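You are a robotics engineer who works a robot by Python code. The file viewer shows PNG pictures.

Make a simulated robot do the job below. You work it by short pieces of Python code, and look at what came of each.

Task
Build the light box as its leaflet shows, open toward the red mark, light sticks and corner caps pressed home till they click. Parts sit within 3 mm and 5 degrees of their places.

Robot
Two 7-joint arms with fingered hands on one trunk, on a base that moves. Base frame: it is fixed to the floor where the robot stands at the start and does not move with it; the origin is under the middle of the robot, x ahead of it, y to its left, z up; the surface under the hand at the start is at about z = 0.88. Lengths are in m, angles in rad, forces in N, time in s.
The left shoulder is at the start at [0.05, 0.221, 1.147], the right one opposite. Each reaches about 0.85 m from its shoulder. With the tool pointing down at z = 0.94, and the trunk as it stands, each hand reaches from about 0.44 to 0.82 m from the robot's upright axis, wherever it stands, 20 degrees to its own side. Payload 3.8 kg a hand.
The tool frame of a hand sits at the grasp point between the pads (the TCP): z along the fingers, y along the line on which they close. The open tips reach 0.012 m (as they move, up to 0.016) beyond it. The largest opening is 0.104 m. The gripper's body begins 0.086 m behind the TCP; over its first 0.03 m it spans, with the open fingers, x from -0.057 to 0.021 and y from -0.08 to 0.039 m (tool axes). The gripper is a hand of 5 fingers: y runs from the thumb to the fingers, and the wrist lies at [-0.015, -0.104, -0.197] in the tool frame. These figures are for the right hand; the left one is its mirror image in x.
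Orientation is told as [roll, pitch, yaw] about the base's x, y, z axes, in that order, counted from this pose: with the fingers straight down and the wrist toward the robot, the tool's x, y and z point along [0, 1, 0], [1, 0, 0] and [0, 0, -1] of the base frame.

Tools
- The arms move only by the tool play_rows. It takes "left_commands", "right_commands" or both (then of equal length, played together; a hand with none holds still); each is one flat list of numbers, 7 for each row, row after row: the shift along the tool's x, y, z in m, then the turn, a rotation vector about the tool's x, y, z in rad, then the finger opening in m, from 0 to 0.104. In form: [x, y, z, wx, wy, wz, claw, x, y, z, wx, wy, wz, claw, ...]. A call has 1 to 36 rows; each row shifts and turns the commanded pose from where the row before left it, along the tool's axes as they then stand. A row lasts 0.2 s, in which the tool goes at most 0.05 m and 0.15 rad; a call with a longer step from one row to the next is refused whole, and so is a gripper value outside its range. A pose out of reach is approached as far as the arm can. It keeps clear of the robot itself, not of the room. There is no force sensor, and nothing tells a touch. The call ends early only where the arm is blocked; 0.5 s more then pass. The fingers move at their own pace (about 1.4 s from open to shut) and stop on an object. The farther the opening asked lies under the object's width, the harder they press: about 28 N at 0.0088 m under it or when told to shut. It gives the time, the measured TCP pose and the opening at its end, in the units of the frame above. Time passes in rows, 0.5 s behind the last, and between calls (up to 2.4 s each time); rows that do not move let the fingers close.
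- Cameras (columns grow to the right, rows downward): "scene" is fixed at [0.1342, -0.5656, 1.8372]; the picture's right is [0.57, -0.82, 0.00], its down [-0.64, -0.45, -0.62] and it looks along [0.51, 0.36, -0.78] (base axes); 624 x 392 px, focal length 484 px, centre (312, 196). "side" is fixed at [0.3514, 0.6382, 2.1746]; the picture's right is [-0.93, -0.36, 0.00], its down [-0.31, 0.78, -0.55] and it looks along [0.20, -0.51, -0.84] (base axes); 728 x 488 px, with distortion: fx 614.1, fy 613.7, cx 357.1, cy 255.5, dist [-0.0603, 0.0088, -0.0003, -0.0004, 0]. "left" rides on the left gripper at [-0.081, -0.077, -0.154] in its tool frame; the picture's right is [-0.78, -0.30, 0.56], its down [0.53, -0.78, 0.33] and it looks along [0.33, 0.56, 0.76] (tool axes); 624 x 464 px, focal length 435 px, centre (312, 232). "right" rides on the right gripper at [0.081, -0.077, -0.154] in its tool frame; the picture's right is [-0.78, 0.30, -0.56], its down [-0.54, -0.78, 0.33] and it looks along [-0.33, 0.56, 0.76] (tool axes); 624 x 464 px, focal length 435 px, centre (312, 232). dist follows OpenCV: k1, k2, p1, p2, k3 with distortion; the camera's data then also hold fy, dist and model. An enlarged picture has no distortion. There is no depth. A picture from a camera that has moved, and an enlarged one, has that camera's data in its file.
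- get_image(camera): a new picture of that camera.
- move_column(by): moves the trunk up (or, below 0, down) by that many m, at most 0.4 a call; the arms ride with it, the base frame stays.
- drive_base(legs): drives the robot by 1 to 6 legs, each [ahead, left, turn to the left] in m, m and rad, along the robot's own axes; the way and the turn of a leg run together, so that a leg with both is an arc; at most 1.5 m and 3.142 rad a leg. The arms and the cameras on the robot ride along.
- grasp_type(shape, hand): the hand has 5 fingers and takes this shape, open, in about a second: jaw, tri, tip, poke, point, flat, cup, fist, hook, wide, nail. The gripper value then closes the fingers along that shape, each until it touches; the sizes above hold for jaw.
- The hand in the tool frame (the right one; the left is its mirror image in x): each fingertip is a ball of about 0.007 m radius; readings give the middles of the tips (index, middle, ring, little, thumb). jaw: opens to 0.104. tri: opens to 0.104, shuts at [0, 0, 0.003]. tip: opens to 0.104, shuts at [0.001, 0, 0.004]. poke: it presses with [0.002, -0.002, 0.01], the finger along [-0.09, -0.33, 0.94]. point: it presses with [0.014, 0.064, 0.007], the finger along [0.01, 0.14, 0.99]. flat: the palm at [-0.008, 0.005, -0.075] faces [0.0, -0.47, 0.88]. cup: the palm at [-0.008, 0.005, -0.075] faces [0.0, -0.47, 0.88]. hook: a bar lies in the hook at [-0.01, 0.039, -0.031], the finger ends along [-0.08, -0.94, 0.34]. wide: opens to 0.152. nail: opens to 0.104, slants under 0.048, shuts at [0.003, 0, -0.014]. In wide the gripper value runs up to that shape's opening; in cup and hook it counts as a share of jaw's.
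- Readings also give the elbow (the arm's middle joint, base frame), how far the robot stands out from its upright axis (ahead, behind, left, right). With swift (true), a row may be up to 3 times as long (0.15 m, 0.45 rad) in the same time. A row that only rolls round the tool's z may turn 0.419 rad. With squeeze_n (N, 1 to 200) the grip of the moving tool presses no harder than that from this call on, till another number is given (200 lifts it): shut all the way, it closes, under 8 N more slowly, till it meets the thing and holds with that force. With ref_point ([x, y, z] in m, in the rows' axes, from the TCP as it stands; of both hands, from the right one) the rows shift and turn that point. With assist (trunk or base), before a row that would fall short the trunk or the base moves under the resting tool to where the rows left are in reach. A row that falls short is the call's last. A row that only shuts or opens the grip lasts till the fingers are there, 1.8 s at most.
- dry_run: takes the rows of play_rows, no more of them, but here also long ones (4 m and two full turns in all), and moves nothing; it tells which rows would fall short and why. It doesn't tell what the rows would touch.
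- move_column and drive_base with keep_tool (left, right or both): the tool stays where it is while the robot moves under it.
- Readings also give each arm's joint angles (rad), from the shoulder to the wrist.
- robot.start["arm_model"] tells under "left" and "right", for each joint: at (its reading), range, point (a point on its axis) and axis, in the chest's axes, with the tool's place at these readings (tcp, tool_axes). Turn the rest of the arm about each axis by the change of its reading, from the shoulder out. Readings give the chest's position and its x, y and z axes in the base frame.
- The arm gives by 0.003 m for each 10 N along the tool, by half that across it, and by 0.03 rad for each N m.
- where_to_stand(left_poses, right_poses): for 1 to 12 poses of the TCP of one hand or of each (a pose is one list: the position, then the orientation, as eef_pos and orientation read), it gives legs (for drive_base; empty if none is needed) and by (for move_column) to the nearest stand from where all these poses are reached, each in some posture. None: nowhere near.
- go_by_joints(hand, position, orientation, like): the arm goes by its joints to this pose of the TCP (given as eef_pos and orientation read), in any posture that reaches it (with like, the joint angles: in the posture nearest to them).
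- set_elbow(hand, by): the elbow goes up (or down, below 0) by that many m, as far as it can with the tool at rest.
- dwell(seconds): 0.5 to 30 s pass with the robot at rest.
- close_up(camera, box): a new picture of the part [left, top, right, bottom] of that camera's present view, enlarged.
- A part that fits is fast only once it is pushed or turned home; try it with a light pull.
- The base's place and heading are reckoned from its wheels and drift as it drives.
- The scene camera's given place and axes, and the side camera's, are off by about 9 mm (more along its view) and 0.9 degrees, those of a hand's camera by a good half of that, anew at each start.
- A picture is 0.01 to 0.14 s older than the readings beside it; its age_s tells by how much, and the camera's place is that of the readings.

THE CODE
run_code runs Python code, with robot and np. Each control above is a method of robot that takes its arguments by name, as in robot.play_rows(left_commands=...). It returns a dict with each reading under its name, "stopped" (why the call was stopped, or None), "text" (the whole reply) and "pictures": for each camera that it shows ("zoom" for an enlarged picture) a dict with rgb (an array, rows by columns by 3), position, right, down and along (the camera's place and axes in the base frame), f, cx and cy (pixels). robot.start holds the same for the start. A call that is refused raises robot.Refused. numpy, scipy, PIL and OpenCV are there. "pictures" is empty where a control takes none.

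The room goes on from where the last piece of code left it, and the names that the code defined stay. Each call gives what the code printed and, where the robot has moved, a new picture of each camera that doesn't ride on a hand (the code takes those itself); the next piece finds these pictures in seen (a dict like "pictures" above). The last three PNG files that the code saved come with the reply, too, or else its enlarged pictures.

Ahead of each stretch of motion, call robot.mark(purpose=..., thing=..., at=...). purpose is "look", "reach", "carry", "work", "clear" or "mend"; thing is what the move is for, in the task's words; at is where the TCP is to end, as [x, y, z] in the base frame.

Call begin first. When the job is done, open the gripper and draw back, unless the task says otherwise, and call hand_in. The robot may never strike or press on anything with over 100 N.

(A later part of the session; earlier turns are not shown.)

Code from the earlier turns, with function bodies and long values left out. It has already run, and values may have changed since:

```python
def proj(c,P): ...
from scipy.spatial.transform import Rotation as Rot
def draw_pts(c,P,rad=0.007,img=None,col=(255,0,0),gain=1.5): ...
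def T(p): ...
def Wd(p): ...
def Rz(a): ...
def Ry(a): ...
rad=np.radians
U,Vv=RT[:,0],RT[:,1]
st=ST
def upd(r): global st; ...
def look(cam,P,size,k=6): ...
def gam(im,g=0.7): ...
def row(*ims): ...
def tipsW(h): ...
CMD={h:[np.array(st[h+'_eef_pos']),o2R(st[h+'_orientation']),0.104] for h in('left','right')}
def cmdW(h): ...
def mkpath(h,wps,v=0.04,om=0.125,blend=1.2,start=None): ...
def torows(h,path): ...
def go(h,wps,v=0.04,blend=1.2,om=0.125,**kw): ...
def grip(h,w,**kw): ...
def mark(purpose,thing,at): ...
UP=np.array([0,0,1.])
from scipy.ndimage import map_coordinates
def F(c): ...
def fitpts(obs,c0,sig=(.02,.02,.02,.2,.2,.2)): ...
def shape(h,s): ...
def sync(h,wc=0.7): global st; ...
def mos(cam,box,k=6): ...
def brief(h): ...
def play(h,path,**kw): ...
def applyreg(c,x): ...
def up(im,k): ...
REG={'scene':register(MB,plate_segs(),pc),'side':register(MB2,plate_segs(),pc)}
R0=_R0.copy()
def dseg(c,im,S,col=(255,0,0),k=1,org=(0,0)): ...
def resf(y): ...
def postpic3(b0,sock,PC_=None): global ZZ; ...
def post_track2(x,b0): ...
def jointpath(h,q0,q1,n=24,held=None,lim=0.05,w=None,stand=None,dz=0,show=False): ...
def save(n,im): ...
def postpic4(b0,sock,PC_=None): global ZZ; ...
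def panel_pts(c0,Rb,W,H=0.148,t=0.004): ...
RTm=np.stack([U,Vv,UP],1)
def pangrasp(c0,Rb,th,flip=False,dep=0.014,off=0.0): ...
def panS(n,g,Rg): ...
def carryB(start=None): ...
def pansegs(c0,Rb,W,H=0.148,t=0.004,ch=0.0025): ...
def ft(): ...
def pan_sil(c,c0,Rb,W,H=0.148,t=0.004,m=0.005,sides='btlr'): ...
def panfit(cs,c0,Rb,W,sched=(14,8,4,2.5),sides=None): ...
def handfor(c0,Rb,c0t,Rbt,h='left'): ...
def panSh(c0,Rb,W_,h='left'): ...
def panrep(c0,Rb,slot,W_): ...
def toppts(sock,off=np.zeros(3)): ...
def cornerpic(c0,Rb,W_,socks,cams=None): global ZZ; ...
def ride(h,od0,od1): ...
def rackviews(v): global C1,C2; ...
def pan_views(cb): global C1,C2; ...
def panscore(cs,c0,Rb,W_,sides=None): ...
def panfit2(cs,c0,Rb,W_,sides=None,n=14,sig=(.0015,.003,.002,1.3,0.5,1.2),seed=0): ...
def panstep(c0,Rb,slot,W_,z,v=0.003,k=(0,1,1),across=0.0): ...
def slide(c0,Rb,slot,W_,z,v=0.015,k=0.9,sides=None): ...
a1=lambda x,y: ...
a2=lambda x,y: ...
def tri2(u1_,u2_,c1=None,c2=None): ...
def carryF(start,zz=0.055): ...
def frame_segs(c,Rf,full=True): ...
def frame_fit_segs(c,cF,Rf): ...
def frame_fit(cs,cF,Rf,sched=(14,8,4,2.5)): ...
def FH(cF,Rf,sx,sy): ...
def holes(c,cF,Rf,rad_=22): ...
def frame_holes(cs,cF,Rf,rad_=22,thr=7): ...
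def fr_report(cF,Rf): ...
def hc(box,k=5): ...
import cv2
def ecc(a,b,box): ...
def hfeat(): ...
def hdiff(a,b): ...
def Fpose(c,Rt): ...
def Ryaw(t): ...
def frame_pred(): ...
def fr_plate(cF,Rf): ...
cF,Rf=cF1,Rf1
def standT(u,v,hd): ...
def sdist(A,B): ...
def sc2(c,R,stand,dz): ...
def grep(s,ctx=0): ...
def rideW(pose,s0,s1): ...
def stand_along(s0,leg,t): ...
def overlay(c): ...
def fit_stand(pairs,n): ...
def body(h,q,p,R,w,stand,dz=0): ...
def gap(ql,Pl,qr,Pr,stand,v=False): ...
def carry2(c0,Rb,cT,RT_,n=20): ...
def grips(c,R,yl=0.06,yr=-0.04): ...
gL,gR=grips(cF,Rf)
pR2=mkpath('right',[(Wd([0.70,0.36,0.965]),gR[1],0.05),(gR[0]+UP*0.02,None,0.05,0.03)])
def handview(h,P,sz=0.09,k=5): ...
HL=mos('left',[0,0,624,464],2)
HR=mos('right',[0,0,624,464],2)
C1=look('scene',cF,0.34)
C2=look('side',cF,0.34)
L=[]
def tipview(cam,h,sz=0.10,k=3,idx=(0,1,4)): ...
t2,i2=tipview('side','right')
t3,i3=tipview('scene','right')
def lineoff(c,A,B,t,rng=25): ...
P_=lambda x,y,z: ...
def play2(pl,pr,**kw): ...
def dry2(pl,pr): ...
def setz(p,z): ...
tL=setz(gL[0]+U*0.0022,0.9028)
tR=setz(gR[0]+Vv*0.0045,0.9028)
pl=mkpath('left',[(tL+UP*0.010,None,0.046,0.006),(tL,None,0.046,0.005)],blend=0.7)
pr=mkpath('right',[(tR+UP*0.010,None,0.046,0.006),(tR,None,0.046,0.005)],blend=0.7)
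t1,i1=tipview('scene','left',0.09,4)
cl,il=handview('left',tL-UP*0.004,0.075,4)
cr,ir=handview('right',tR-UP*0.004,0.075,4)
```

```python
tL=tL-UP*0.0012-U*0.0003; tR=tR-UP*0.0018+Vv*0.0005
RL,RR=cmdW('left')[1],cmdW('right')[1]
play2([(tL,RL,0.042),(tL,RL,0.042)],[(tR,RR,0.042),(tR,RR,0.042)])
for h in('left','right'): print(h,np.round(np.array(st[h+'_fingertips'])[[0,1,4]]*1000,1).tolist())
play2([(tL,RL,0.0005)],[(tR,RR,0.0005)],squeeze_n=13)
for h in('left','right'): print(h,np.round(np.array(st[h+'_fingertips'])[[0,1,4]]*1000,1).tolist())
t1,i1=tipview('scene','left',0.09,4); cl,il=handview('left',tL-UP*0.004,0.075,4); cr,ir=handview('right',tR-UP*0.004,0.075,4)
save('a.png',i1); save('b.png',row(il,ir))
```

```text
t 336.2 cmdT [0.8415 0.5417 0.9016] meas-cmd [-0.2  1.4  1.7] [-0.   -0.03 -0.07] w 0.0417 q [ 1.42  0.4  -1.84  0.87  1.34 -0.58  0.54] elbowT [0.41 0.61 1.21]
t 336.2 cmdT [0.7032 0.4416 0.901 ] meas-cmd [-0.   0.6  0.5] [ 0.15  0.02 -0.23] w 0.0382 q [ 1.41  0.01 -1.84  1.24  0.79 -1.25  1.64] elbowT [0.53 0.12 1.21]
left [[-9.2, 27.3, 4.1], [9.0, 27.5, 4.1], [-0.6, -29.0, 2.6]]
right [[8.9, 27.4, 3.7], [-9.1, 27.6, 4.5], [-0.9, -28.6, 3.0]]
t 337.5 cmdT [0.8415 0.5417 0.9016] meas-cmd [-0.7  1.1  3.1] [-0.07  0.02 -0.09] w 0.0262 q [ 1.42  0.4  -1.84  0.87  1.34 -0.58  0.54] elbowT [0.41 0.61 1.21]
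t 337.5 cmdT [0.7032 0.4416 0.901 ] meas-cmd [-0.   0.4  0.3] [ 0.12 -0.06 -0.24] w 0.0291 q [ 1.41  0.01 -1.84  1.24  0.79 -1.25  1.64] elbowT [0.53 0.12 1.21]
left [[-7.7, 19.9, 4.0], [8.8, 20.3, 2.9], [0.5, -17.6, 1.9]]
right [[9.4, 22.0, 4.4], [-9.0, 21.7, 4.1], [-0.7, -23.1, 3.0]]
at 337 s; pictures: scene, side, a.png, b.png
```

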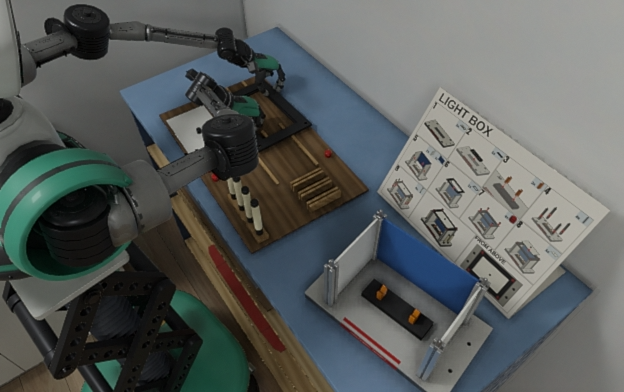

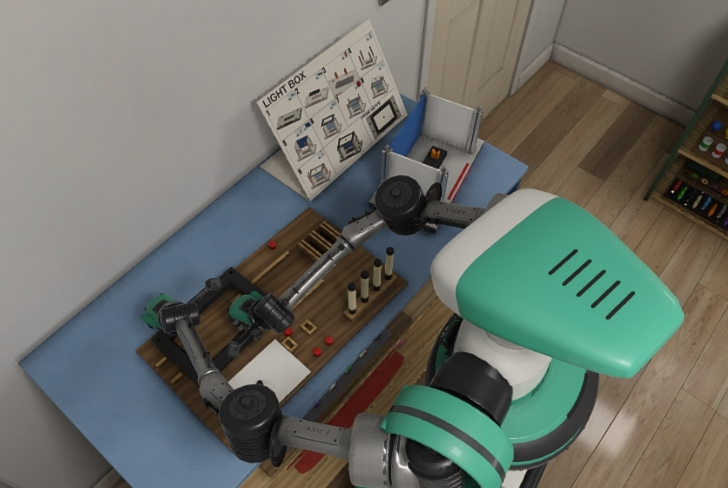

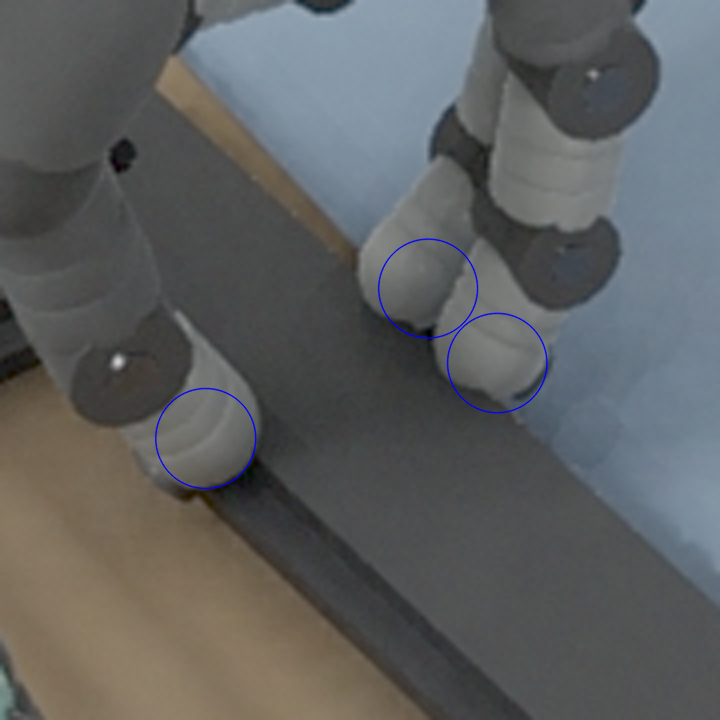

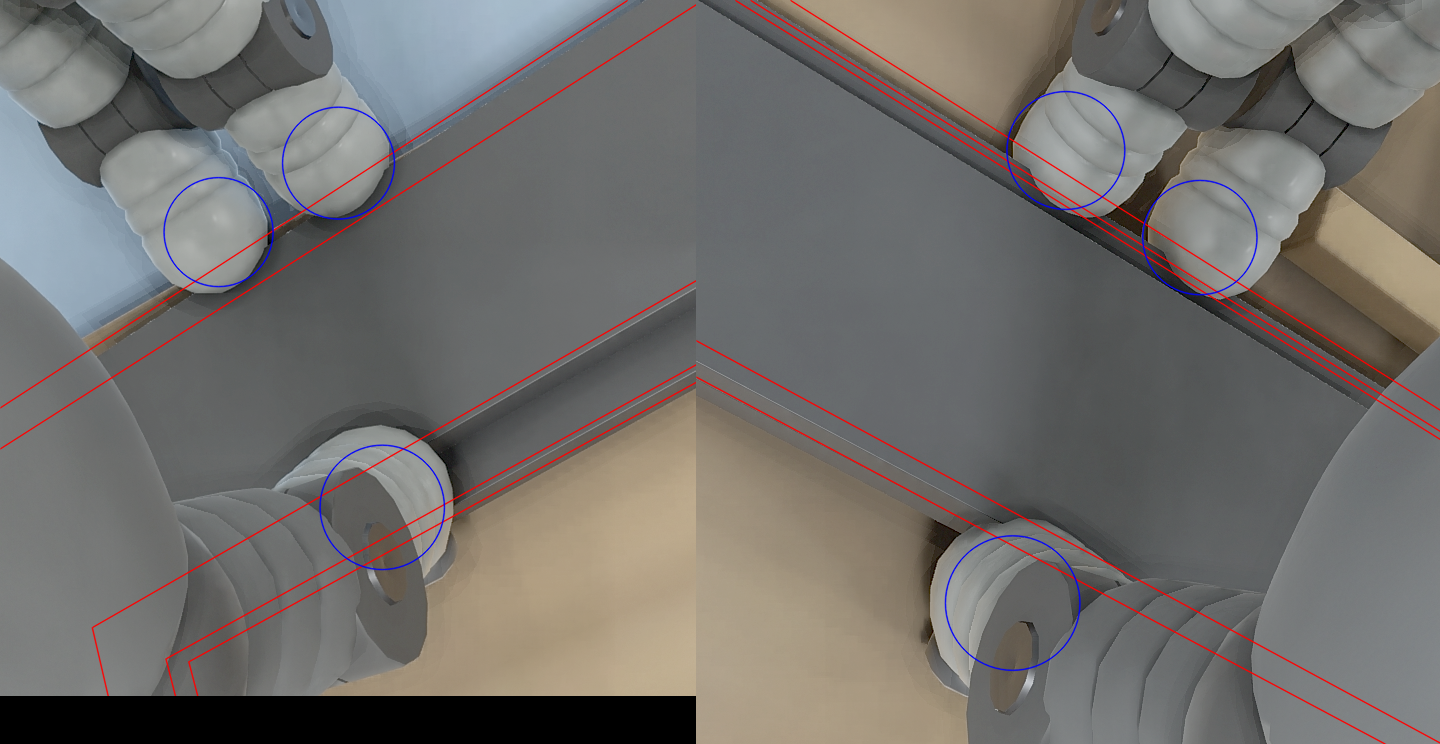

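```python
C1=look('scene',cF,0.34); C2=look('side',cF,0.34); applyreg(C1,REG['scene']); applyreg(C2,REG['side'])
cF1,Rf1=frame_holes([C1,C2],cF,Rf,rad_=14,thr=10); fr_report(cF1,Rf1)
for h in('left','right'): print(h,((tipsW(h)[[0,1,4]]-cF1)@Rf1*1000).round(1).tolist())
a=mos('right',[150,0,260,60],6); b=mos('right',[285,215,395,300],6); c=mos('right',[260,350,340,430],6)
t2,i2=tipview('side','right',0.085,4)
save('a.png',row(gam(a['rgb'],0.5),gam(b['rgb'],0.5))); save('b.png',i2); save('c.png',gam(c['rgb'],0.5))
```

```text
scene [(1, 1, 6.6), (1, -1, 17.1), (-1, 1, 3.6), (-1, -1, 17.3)]
side [(1, 1, 17.5), (1, -1, 17.7), (-1, 1, 2.9), (-1, -1, 3.0)]
res [-0.1 -0.1  0.5 -0.1 -0.5  0.4  0.8 -0.1] sd [1.05 0.24 2.01 0.81 0.29 0.39]
centre [0.7694 0.4786 0.9052] axes in tray frame
 [[ 0.9987 -0.0508  0.0073]
 [ 0.0507  0.9985  0.0182]
 [-0.0082 -0.0178  0.9998]]
sag(far down) 0.47 roll -1.02 yaw 2.9
left [[94.9, 51.6, -4.3], [95.5, 68.1, -3.4], [57.5, 60.4, -3.5]]
right [[-45.8, -24.4, -9.7], [-46.4, -42.8, -9.2], [-91.0, -33.8, -8.4]]
at 337 s; pictures: a.png, b.png, c.png
```

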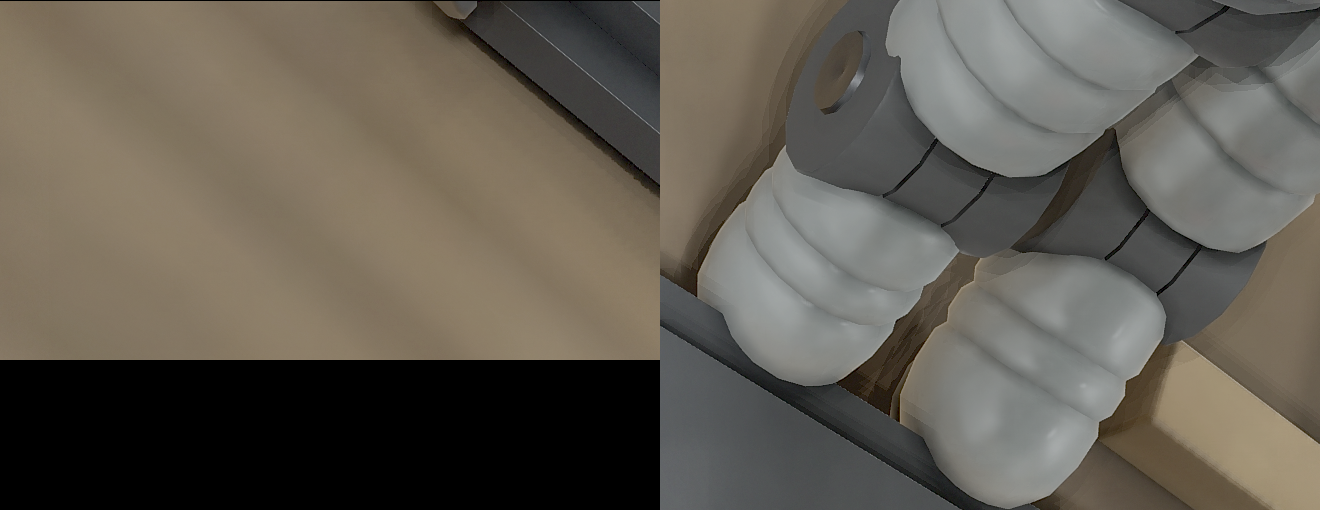

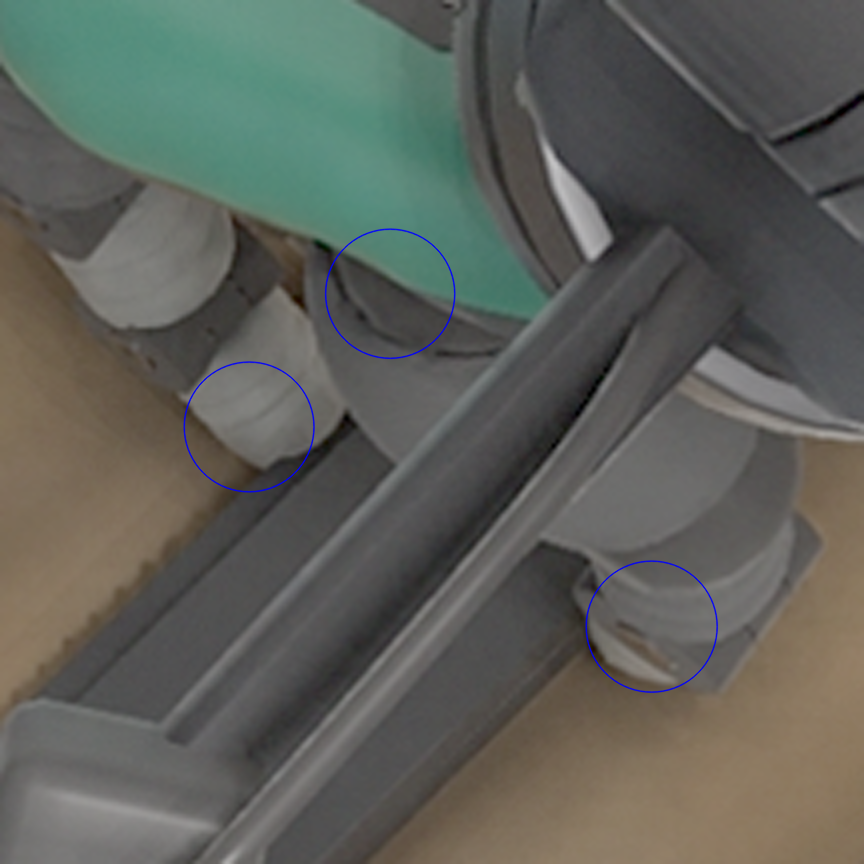

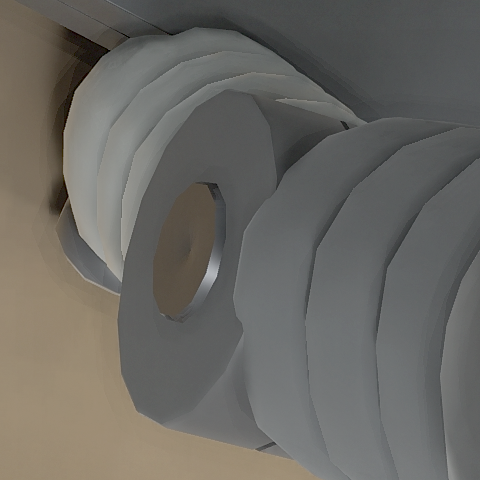

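```python
mark('mend','top frame',tR+UP*0.016)
cF=cF-U*0.002; Rf=Rz(rad(0.6))@Rf
grip('left',0.046)
pv=cF+Rf@[0,0.1277,-0.008]; p0,Rc0=cmdW('right')
def about(pv,ax,ang,p,R):
    M=Rot.from_rotvec(ax*ang).as_matrix(); return pv+M@(p-pv),M@R
p1,R1=about(pv,Rf[:,0],rad(-5.5),p0,Rc0); print(T(p0),T(p1))
go('right',[(p1,R1,None,0.004)],blend=0.7)
cF,Rf=about(pv,Rf[:,0],rad(-5.5),cF,Rf)
def fit_fixed(cF,Rf,rad_=14,thr=10):
    global C1,C2
    C1=look('scene',cF,0.34); C2=look('side',cF,0.34); applyreg(C1,REG['scene']); applyreg(C2,REG['side'])
    return frame_holes([C1,C2],cF,Rf,rad_=rad_,thr=thr)
cF1,Rf1=fit_fixed(cF,Rf,20); fr_report(cF1,Rf1)
for h in('left','right'): print(h,np.round(np.array(st[h+'_fingertips'])[[0,1,4]]*1000,1).tolist(),((tipsW(h)[[0,1,4]]-cF1)@Rf1*1000).round(1).tolist())
t1,i1=tipview('scene','left',0.09,4); cl,il=handview('left',tL-UP*0.002,0.075,4); cr,ir=handview('right',p1-UP*0.004,0.075,4)
save('a.png',i1); save('b.png',row(il,ir)); save('c.png',row(*[dseg(c,gam(c['rgb'],0.5).copy(),frame_segs(cF1,Rf1)) for c in(C1,C2)]))
```

```text
t 339.0 cmdT [0.8415 0.5417 0.9016] meas-cmd [-1.4  0.9  1.1] [ 0.02  0.01 -0.1 ] w 0.046 q [ 1.42  0.4  -1.84  0.88  1.34 -0.58  0.54] elbowT [0.41 0.61 1.21]
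[0.7032 0.4416 0.901 ] [0.7032 0.4432 0.9165]
t 340.6 cmdT [0.7032 0.4432 0.9165] meas-cmd [0.2 0.8 0.7] [-0.09 -0.19 -0.27] w 0.0266 q [ 1.39 -0.04 -1.78  1.18  0.77 -1.37  1.54] elbowT [0.52 0.14 1.2 ]
scene [(1, 1, 9.7), (1, -1, 0.4), (-1, 1, 5.3), (-1, -1, 15.5)]
side [(1, 1, 17.4), (1, -1, 0.3), (-1, 1, 2.8), (-1, -1, 4.9)]
res [-0. -0.  0. -0.] sd [ 8.62  1.72 15.7   9.32  7.61  3.18]
centre [0.7697 0.4798 0.9122] axes in tray frame
 [[ 0.9981 -0.0531 -0.0324]
 [ 0.0554  0.9957  0.0742]
 [ 0.0283 -0.0759  0.9967]]
sag(far down) -1.62 roll -4.35 yaw 3.18
left [[-8.9, 30.0, 4.6], [8.8, 30.1, 4.0], [-0.6, -31.3, 2.4]] [[103.5, 50.3, -11.6], [103.9, 68.0, -10.2], [42.4, 59.6, -8.6]]
right [[8.1, 19.0, 2.8], [-9.7, 21.1, 4.4], [-0.2, -21.1, 2.9]] [[-49.3, -25.3, 0.1], [-47.6, -43.2, -0.6], [-89.5, -32.8, 1.6]]
at 341 s; pictures: scene, side, a.png, b.png, c.png
```

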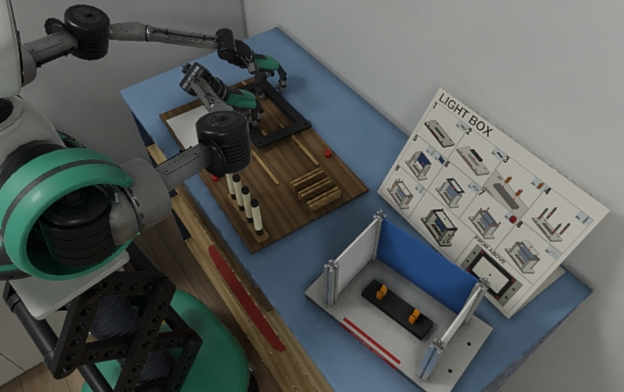

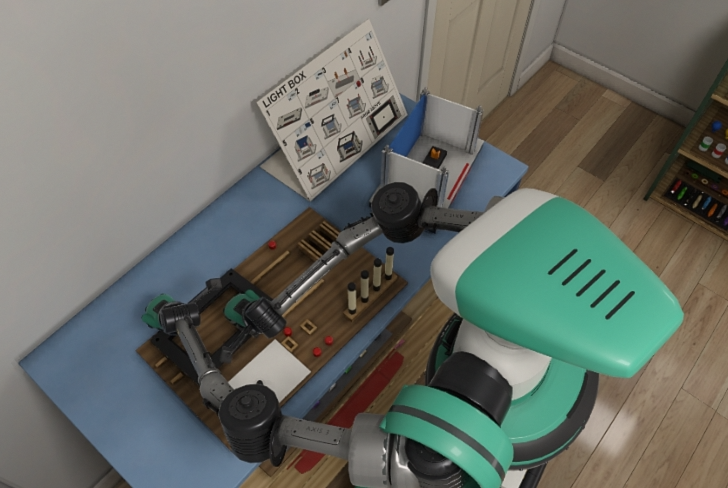

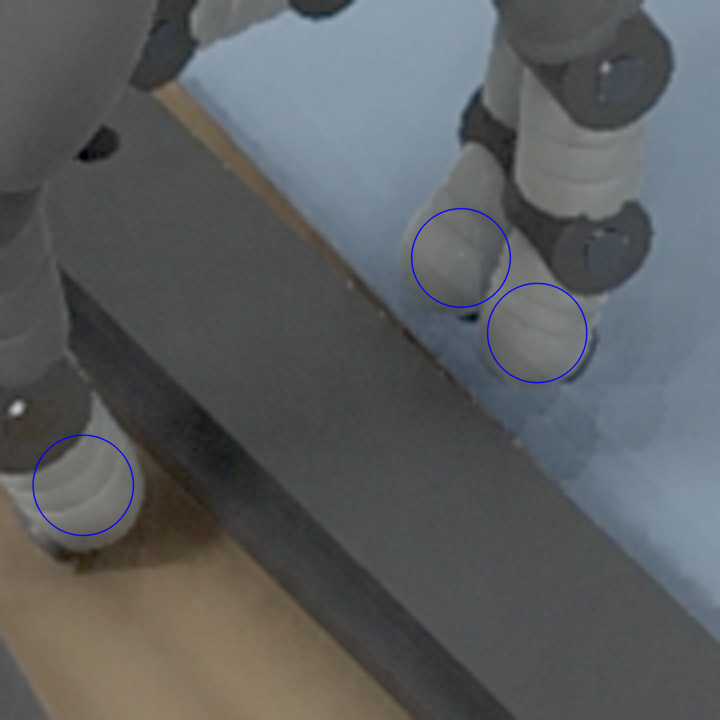

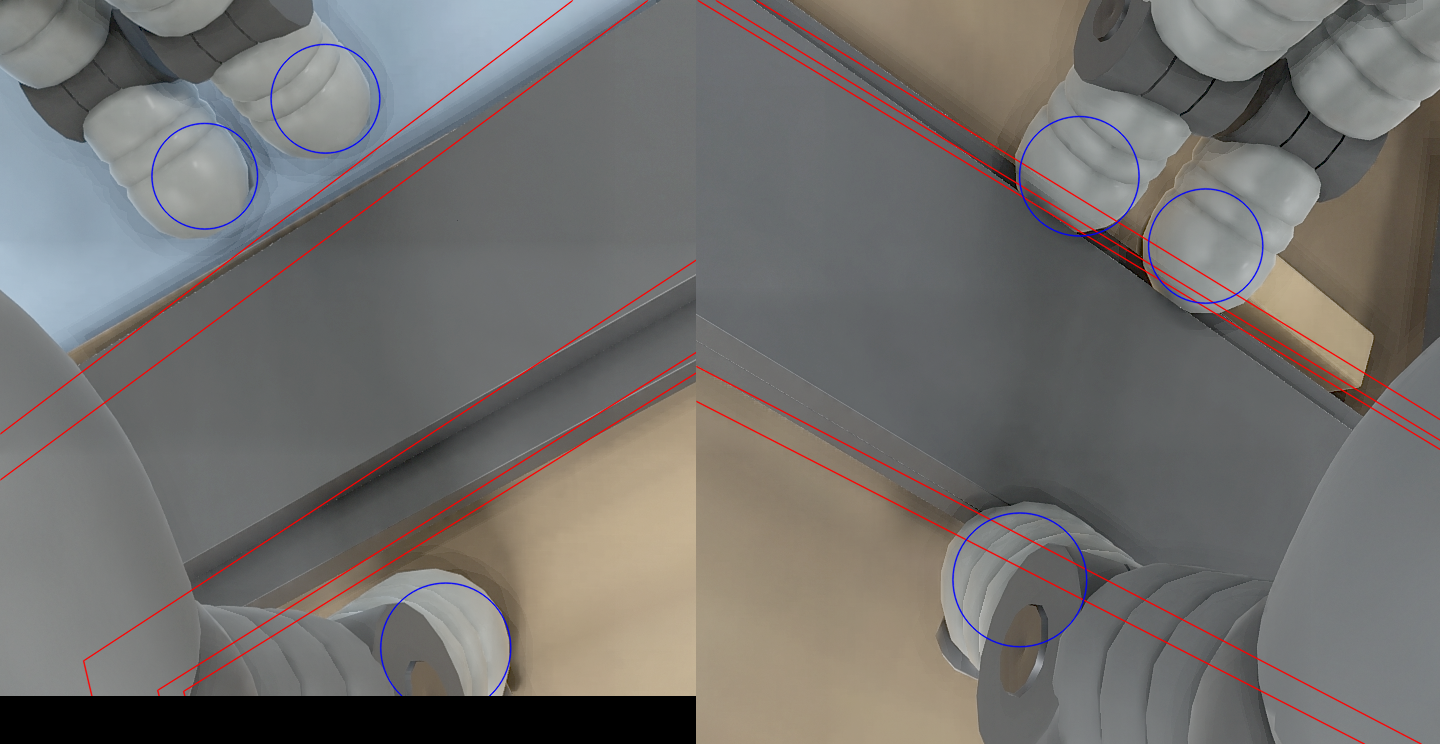

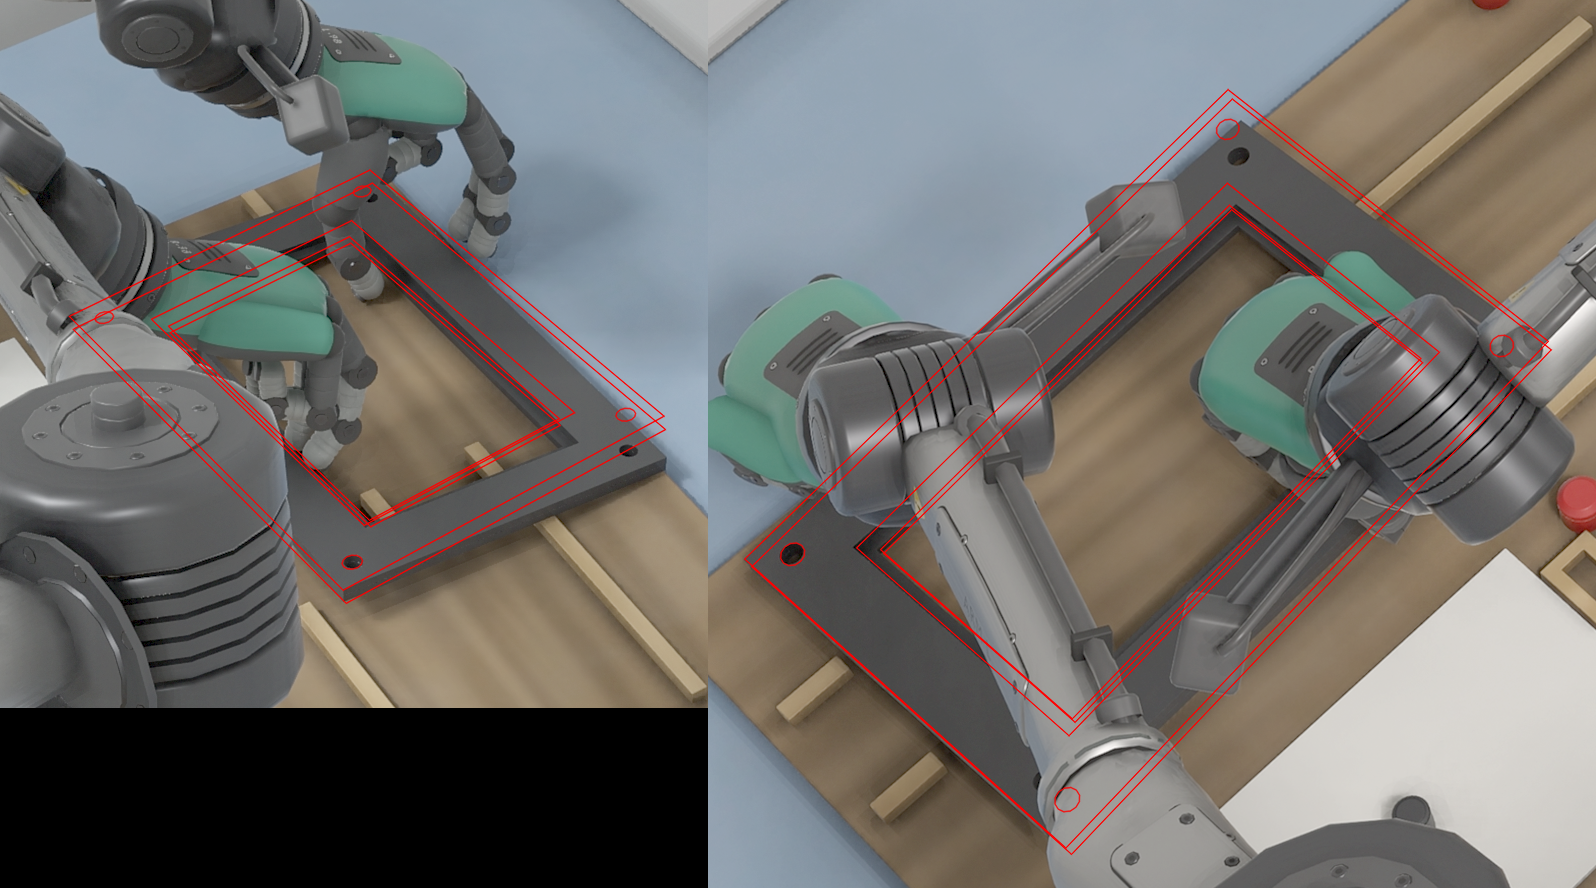

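```python
obs=[(C1,FH(cF,Rf,1,-1),np.array([628,451.])),(C1,FH(cF,Rf,-1,-1),np.array([352,562.])),(C1,FH(cF,Rf,1,1),np.array([371,197.])),(C2,FH(cF,Rf,1,1),np.array([792-708,553.])),(C2,FH(cF,Rf,1,-1),np.array([1238-708,156.]))]
x=fitpts(obs,cF); cF1,Rf1=cF+x[:3],Rot.from_rotvec(x[3:]).as_matrix()@Rf; fr_report(cF1,Rf1)
print(((tipsW('right')[[0,1,4]]-cF1)@Rf1*1000).round(1).tolist())
for sx,sy in((-1,-1),(-1,1),(1,1),(1,-1)): print(sx,sy,T(cF1+Rf1@[sx*.0877,sy*.1277,-.008]))
```

```text
res [ 0.4 -0.1  0.2  0.  -0.9  0.7 -1.3  0.1  1.1 -0.3] sd [0.32 0.24 0.53 0.24 0.27 0.11]
centre [0.7722 0.4804 0.9082] axes in tray frame
 [[ 0.9937 -0.0368  0.1054]
 [ 0.0361  0.9993  0.0082]
 [-0.1056 -0.0043  0.9944]]
sag(far down) 6.06 roll -0.25 yaw 2.08
[[-51.6, -26.8, -0.9], [-49.6, -44.6, -0.1], [-91.6, -34.9, -4.3]]
-1 -1 [0.6889 0.3496 0.9101]
-1 1 [0.6796 0.6048 0.909 ]
1 1 [0.8539 0.6111 0.8905]
1 -1 [0.8632 0.3559 0.8916]
at 341 s; pictures: none, as the robot has not moved
```

```python
cFrest,Rfrest=about(pv,Rf[:,0],rad(5.5),cF,Rf)
mark('mend','top frame',p0+UP*0.003)
pl=mkpath('left',[(tL+UP*0.016,None,None,0.006)],blend=0.7); pr=mkpath('right',[(p0+UP*0.003,Rc0,None,0.004)],blend=0.7)
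play2(pl,pr)
pr=[(p0+UP*0.003,Rc0,0.046)]; play('right',pr)
shape('left','nail')
cF1,Rf1=fit_fixed(cFrest,Rfrest,16); fr_report(cF1,Rf1)
save('c.png',row(*[dseg(c,gam(c['rgb'],0.5).copy(),frame_segs(cF1,Rf1)) for c in(C1,C2)]))
```

```text
t 341.8 cmdT [0.8415 0.5417 0.9176] meas-cmd [-0.9  1.2  2.1] [-0.   -0.07 -0.11] w 0.046 q [ 1.45  0.43 -1.83  0.92  1.33 -0.61  0.56] elbowT [0.41 0.62 1.22]
t 341.8 cmdT [0.7032 0.4416 0.904 ] meas-cmd [0.2 1.4 1.8] [ 0.16 -0.17 -0.25] w 0.0196 q [ 1.32  0.04 -1.71  1.25  0.68 -1.32  1.58] elbowT [0.53 0.11 1.19]
t 344.1 cmdT [0.7032 0.4416 0.904 ] meas-cmd [-0.4  0.1 -1.3] [-0.07  0.12 -0.19] w 0.048 q [ 1.32  0.04 -1.72  1.24  0.68 -1.32  1.57] elbowT [0.52 0.11 1.19]
0.0944 [[0.0003, 0.0542, 0.0035], [0.0087, -0.0027, -0.0447], [0.025, -0.0074, -0.055], [0.0368, -0.0077, -0.0614], [0.0, -0.0596, 0.0026]]
scene [(1, 1, 16.6), (1, -1, 17.3), (-1, 1, 1.1), (-1, -1, 5.1)]
side [(1, 1, 17.7), (1, -1, 17.7), (-1, 1, 0.3), (-1, -1, 4.1)]
res [-0.1 -0.   0.3  0.  -0.5  0.4  0.5 -0.3] sd [ 0.35  0.44 12.    3.    8.61  0.31]
centre [0.7677 0.479  0.9032] axes in tray frame
 [[ 0.9993 -0.0369  0.0006]
 [ 0.0369  0.9989  0.0289]
 [-0.0016 -0.0289  0.9996]]
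sag(far down) 0.09 roll -1.66 yaw 2.11
at 349 s; pictures: scene, side, c.png
```

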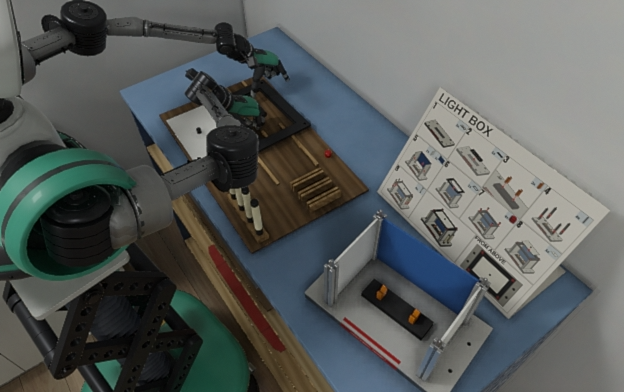

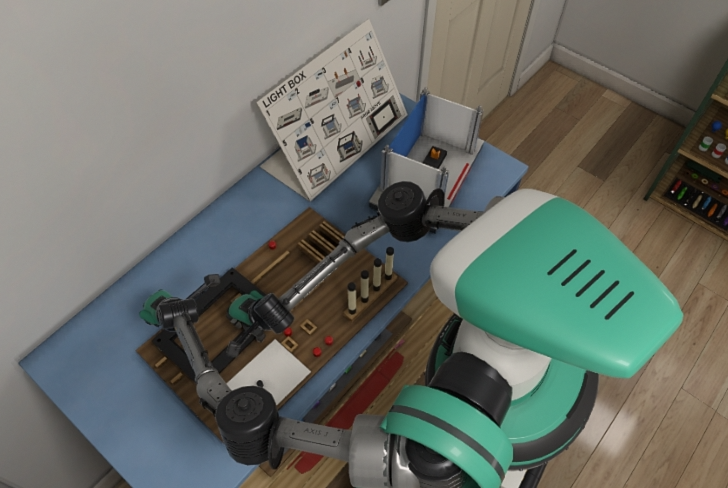

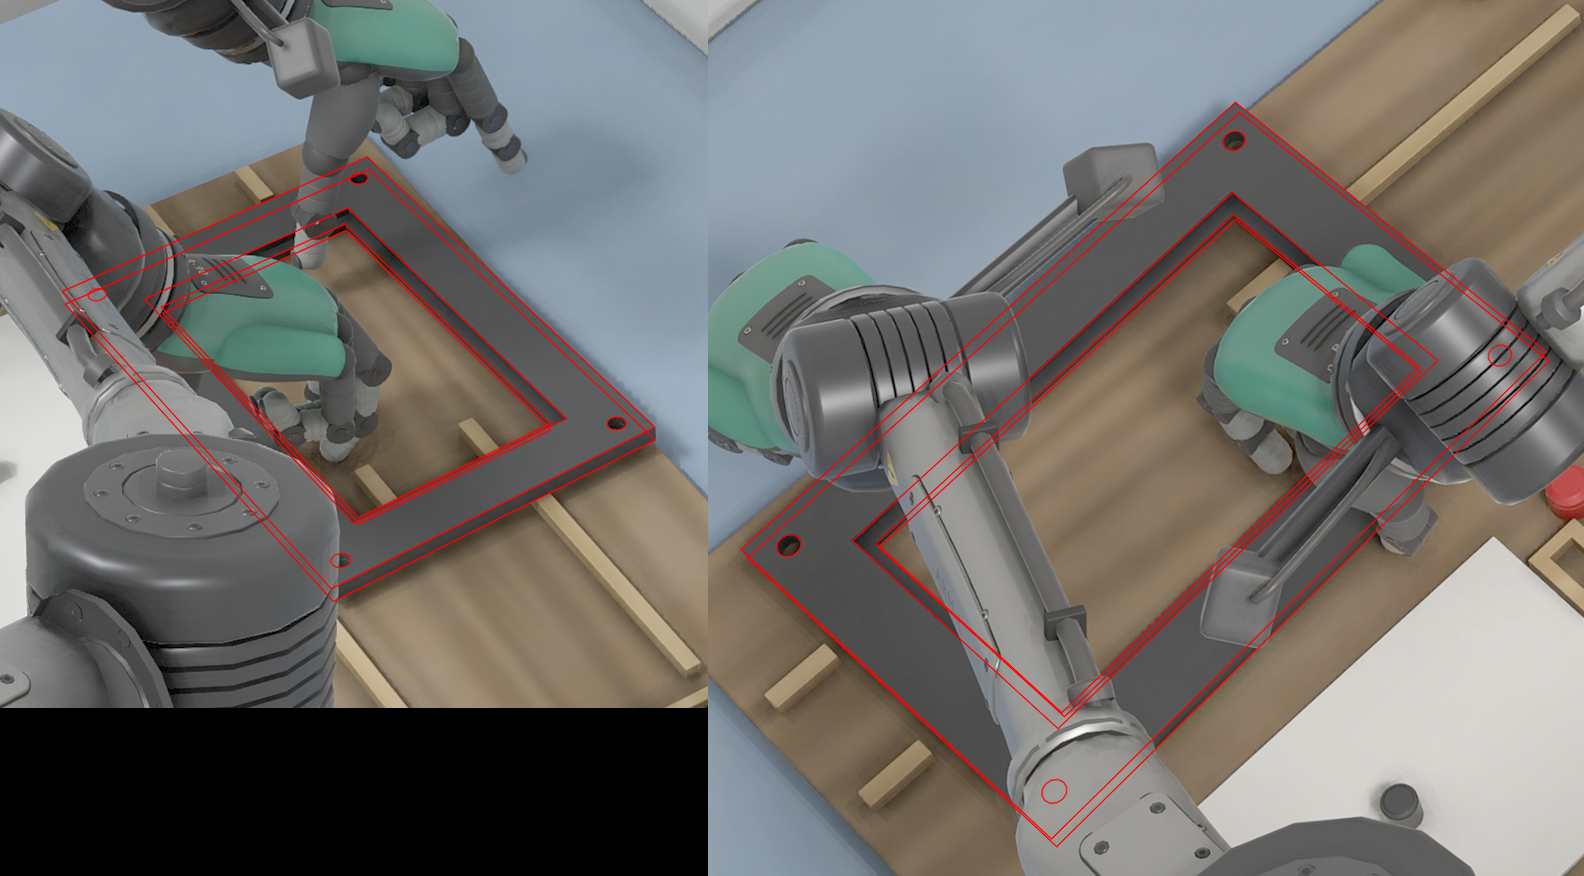

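```python
cF,Rf=cF1,Rf1
mark('reach','top frame',tL)
p,R=cmdW('left'); go('left',[(p-U*0.004-UP*0.002,None,0.045)],blend=0.3)
print(st['left_fingertips'])
t1,i1=tipview('scene','left',0.11,4,idx=(0,4)); 
cl=look('left',tipsW('left')[[0,4]].mean(0),0.09,4); il=gam(cl['rgb'],0.5).copy(); draw_pts(cl,tipsW('left')[[0,4]],rad=0.007,img=il,col=(0,0,255))
cr=mos('right',[120,0,330,100],4)
save('a.png',i1); save('b.png',il); save('c.png',gam(cr['rgb'],0.5))
```

```text
t 352.3 cmdT [0.8375 0.5417 0.9156] meas-cmd [0.3 1.3 1.5] [-0.01 -0.   -0.1 ] w 0.044 q [ 1.45  0.44 -1.84  0.94  1.31 -0.61  0.58] elbowT [0.41 0.62 1.22]
[[-0.0012, 0.0291, -0.0146], [0.0091, -0.0042, -0.047], [0.025, -0.0074, -0.055], [0.0358, -0.0073, -0.0616], [-0.0012, -0.0301, -0.0149]]
at 352 s; pictures: scene, side, a.png, b.png, c.png
```

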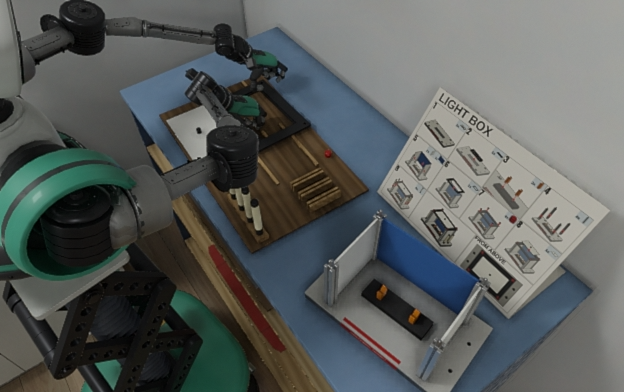

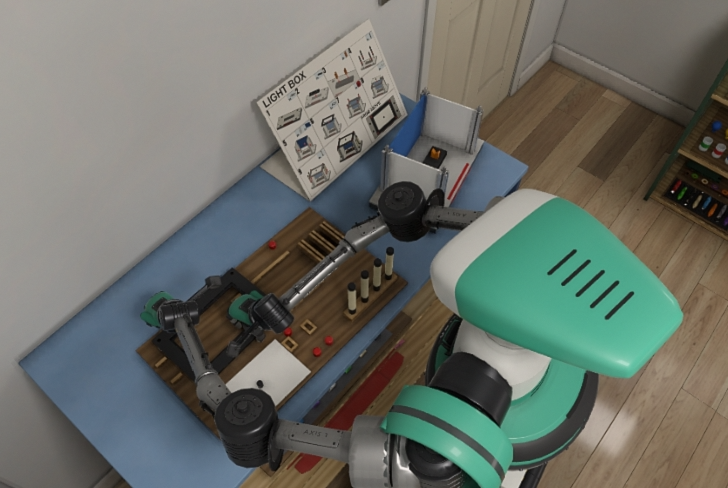

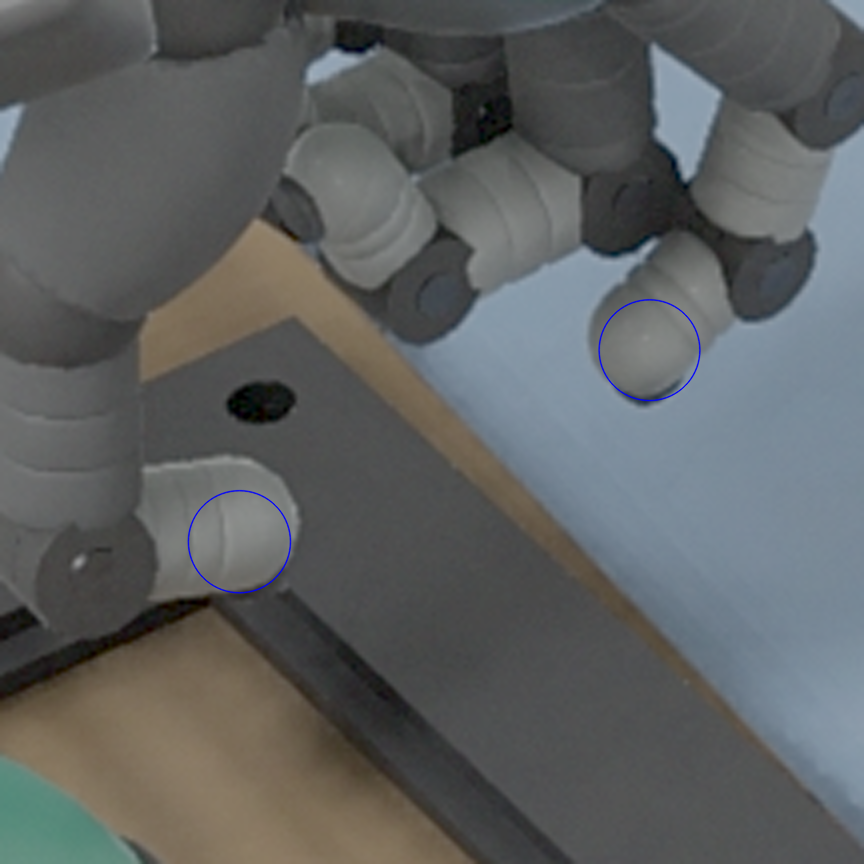

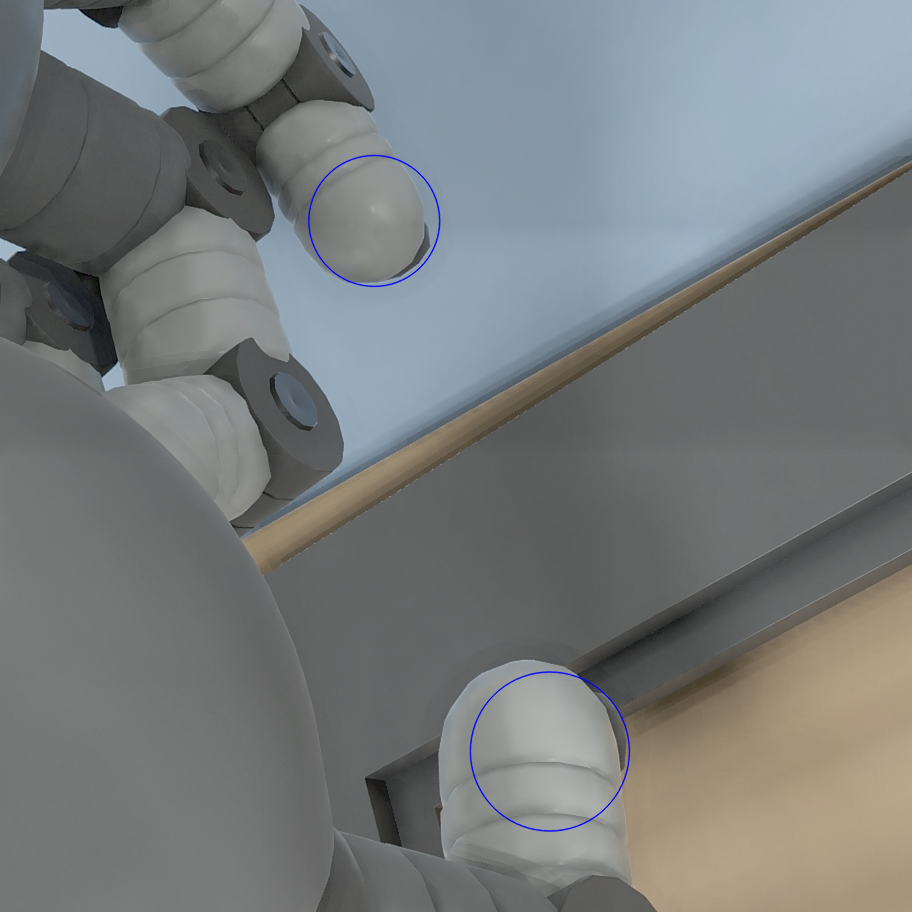

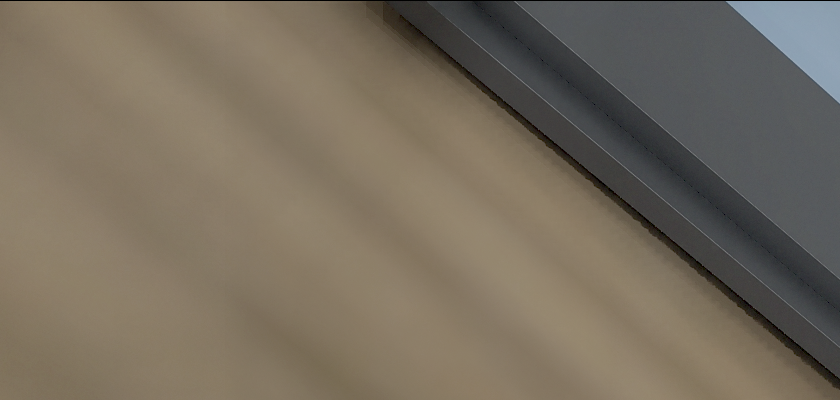

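```python
mark('reach','top frame',Wd([0.70,0.434,0.882]))
p,R=cmdW('right'); go('right',[(p+UP*0.013,None,None,0.008)],blend=0.5)
shape('right','nail')
Ryaw_=Rz(np.arctan2(Rf[1,0],Rf[0,0]))
offL=np.array([-0.0018,0.0,0.0]); offR=np.array([0.0,-0.003,0.0])   # true minus commanded, tray axes
RLn=Ryaw_@Ry(rad(0.5))@R0; RRn=Ryaw_@Ry(rad(2.0))@R0
mL=setz(cF+Rf@[.0701,0.056,0],0.8915)-RTm@offL; mR=setz(cF+Rf@[-.0701,-0.044,0],0.8915)-RTm@offR
def nailpose(m,R,hz): return m+UP*hz-R@[0,0,-0.0147]
pl=mkpath('left',[(nailpose(mL,RLn,0.024),RLn,0.045,0.008)],blend=0.7); pr=mkpath('right',[(nailpose(mR,RRn,0.034),RRn,0.045,0.008),(nailpose(mR,RRn,0.025),RRn,0.045,0.008)],blend=0.7)
print(T(pl[-1][0]),T(pr[-1][0]),[round(a[2],3) for a in pr],[round(a[0][2],3) for a in pr]); dry2(pl+[pl[-1]]*(len(pr)-len(pl)),pr)
```

```text
t 353.2 cmdT [0.7032 0.4416 0.917 ] meas-cmd [-0.8  0.8 -1.4] [-0.08  0.11 -0.18] w 0.0472 q [ 1.34  0.04 -1.7   1.27  0.69 -1.34  1.57] elbowT [0.53 0.11 1.19]
0.0983 [[0.0012, 0.0577, 0.0026], [-0.0091, -0.0035, -0.0443], [-0.025, -0.0069, -0.0557], [-0.0372, -0.0083, -0.0627], [0.0006, -0.0594, 0.002]]
[0.8374 0.5375 0.9008] [0.6988 0.4355 0.9018] [0.1, 0.086, 0.072, 0.059, 0.046, 0.045, 0.045] [np.float64(0.917), np.float64(0.915), np.float64(0.914), np.float64(0.912), np.float64(0.91), np.float64(0.904), np.float64(0.902)]
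['every row is in reach']
at 354 s; pictures: scene, side
```

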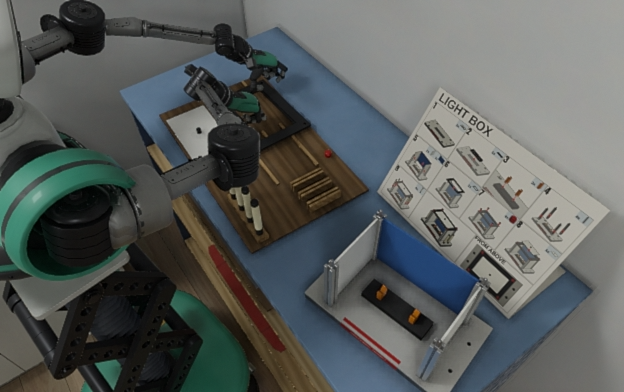

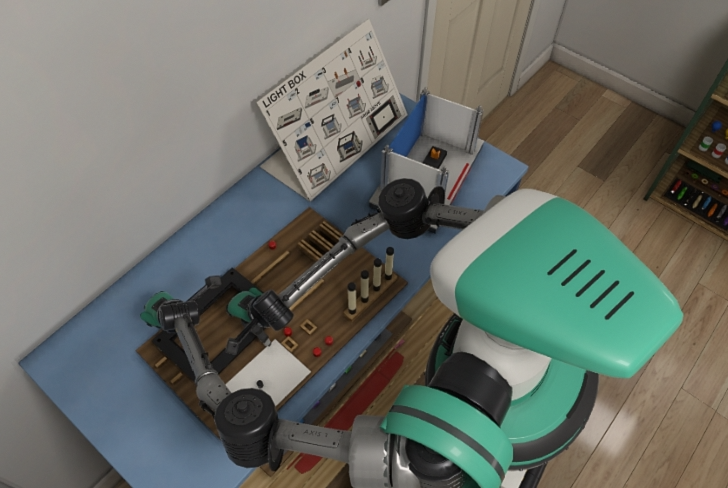

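```python
pr=mkpath('right',[(nailpose(mR,RRn,0.036),RRn,0.045,0.008),(None,None,None),(None,None,None),(None,None,None),(nailpose(mR,RRn,0.024),RRn,0.045,0.007)],blend=0.7)
pl=mkpath('left',[(nailpose(mL,RLn,0.022),RLn,0.045,0.003)],blend=0.7)
play2(pl,pr)
def handview(h,sz=0.09,k=4,idx=(0,4)):
    P=tipsW(h)[list(idx)]; c=look(h,P.mean(0)-UP*0.004,sz,k); im=gam(c['rgb'],0.5).copy(); dseg(c,im,frame_segs(cF,Rf)); draw_pts(c,P,rad=0.007,img=im,col=(0,0,255)); return c,im
cl,il=handview('left'); cr,ir=handview('right')
t1,i1=tipview('scene','left',0.10,3,idx=(0,4)); t2,i2=tipview('side','right',0.10,3,idx=(0,4))
for h in('left','right'): print(h,((tipsW(h)[[0,4]]-cF)@Rf*1000).round(1).tolist())
save('a.png',row(i1,i2)); save('b.png',row(il,ir))
```

```text
t 356.2 cmdT [0.8374 0.5375 0.8988] meas-cmd [-0.7  1.3  1.3] [-0.22  0.   -0.11] w 0.044 q [ 1.42  0.39 -1.84  0.87  1.32 -0.62  0.55] elbowT [0.42 0.6  1.21]
t 356.2 cmdT [0.6988 0.4355 0.9008] meas-cmd [ 0.4  0.8 -0.3] [-0.12 -0.13 -0.25] w 0.0446 q [ 1.3   0.08 -1.69  1.29  0.68 -1.31  1.58] elbowT [0.53 0.1  1.18]
left [[100.6, 54.7, 12.1], [41.4, 54.7, 12.7]]
right [[-41.2, -40.1, 9.2], [-99.9, -40.1, 12.0]]
at 356 s; pictures: scene, side, a.png, b.png
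```

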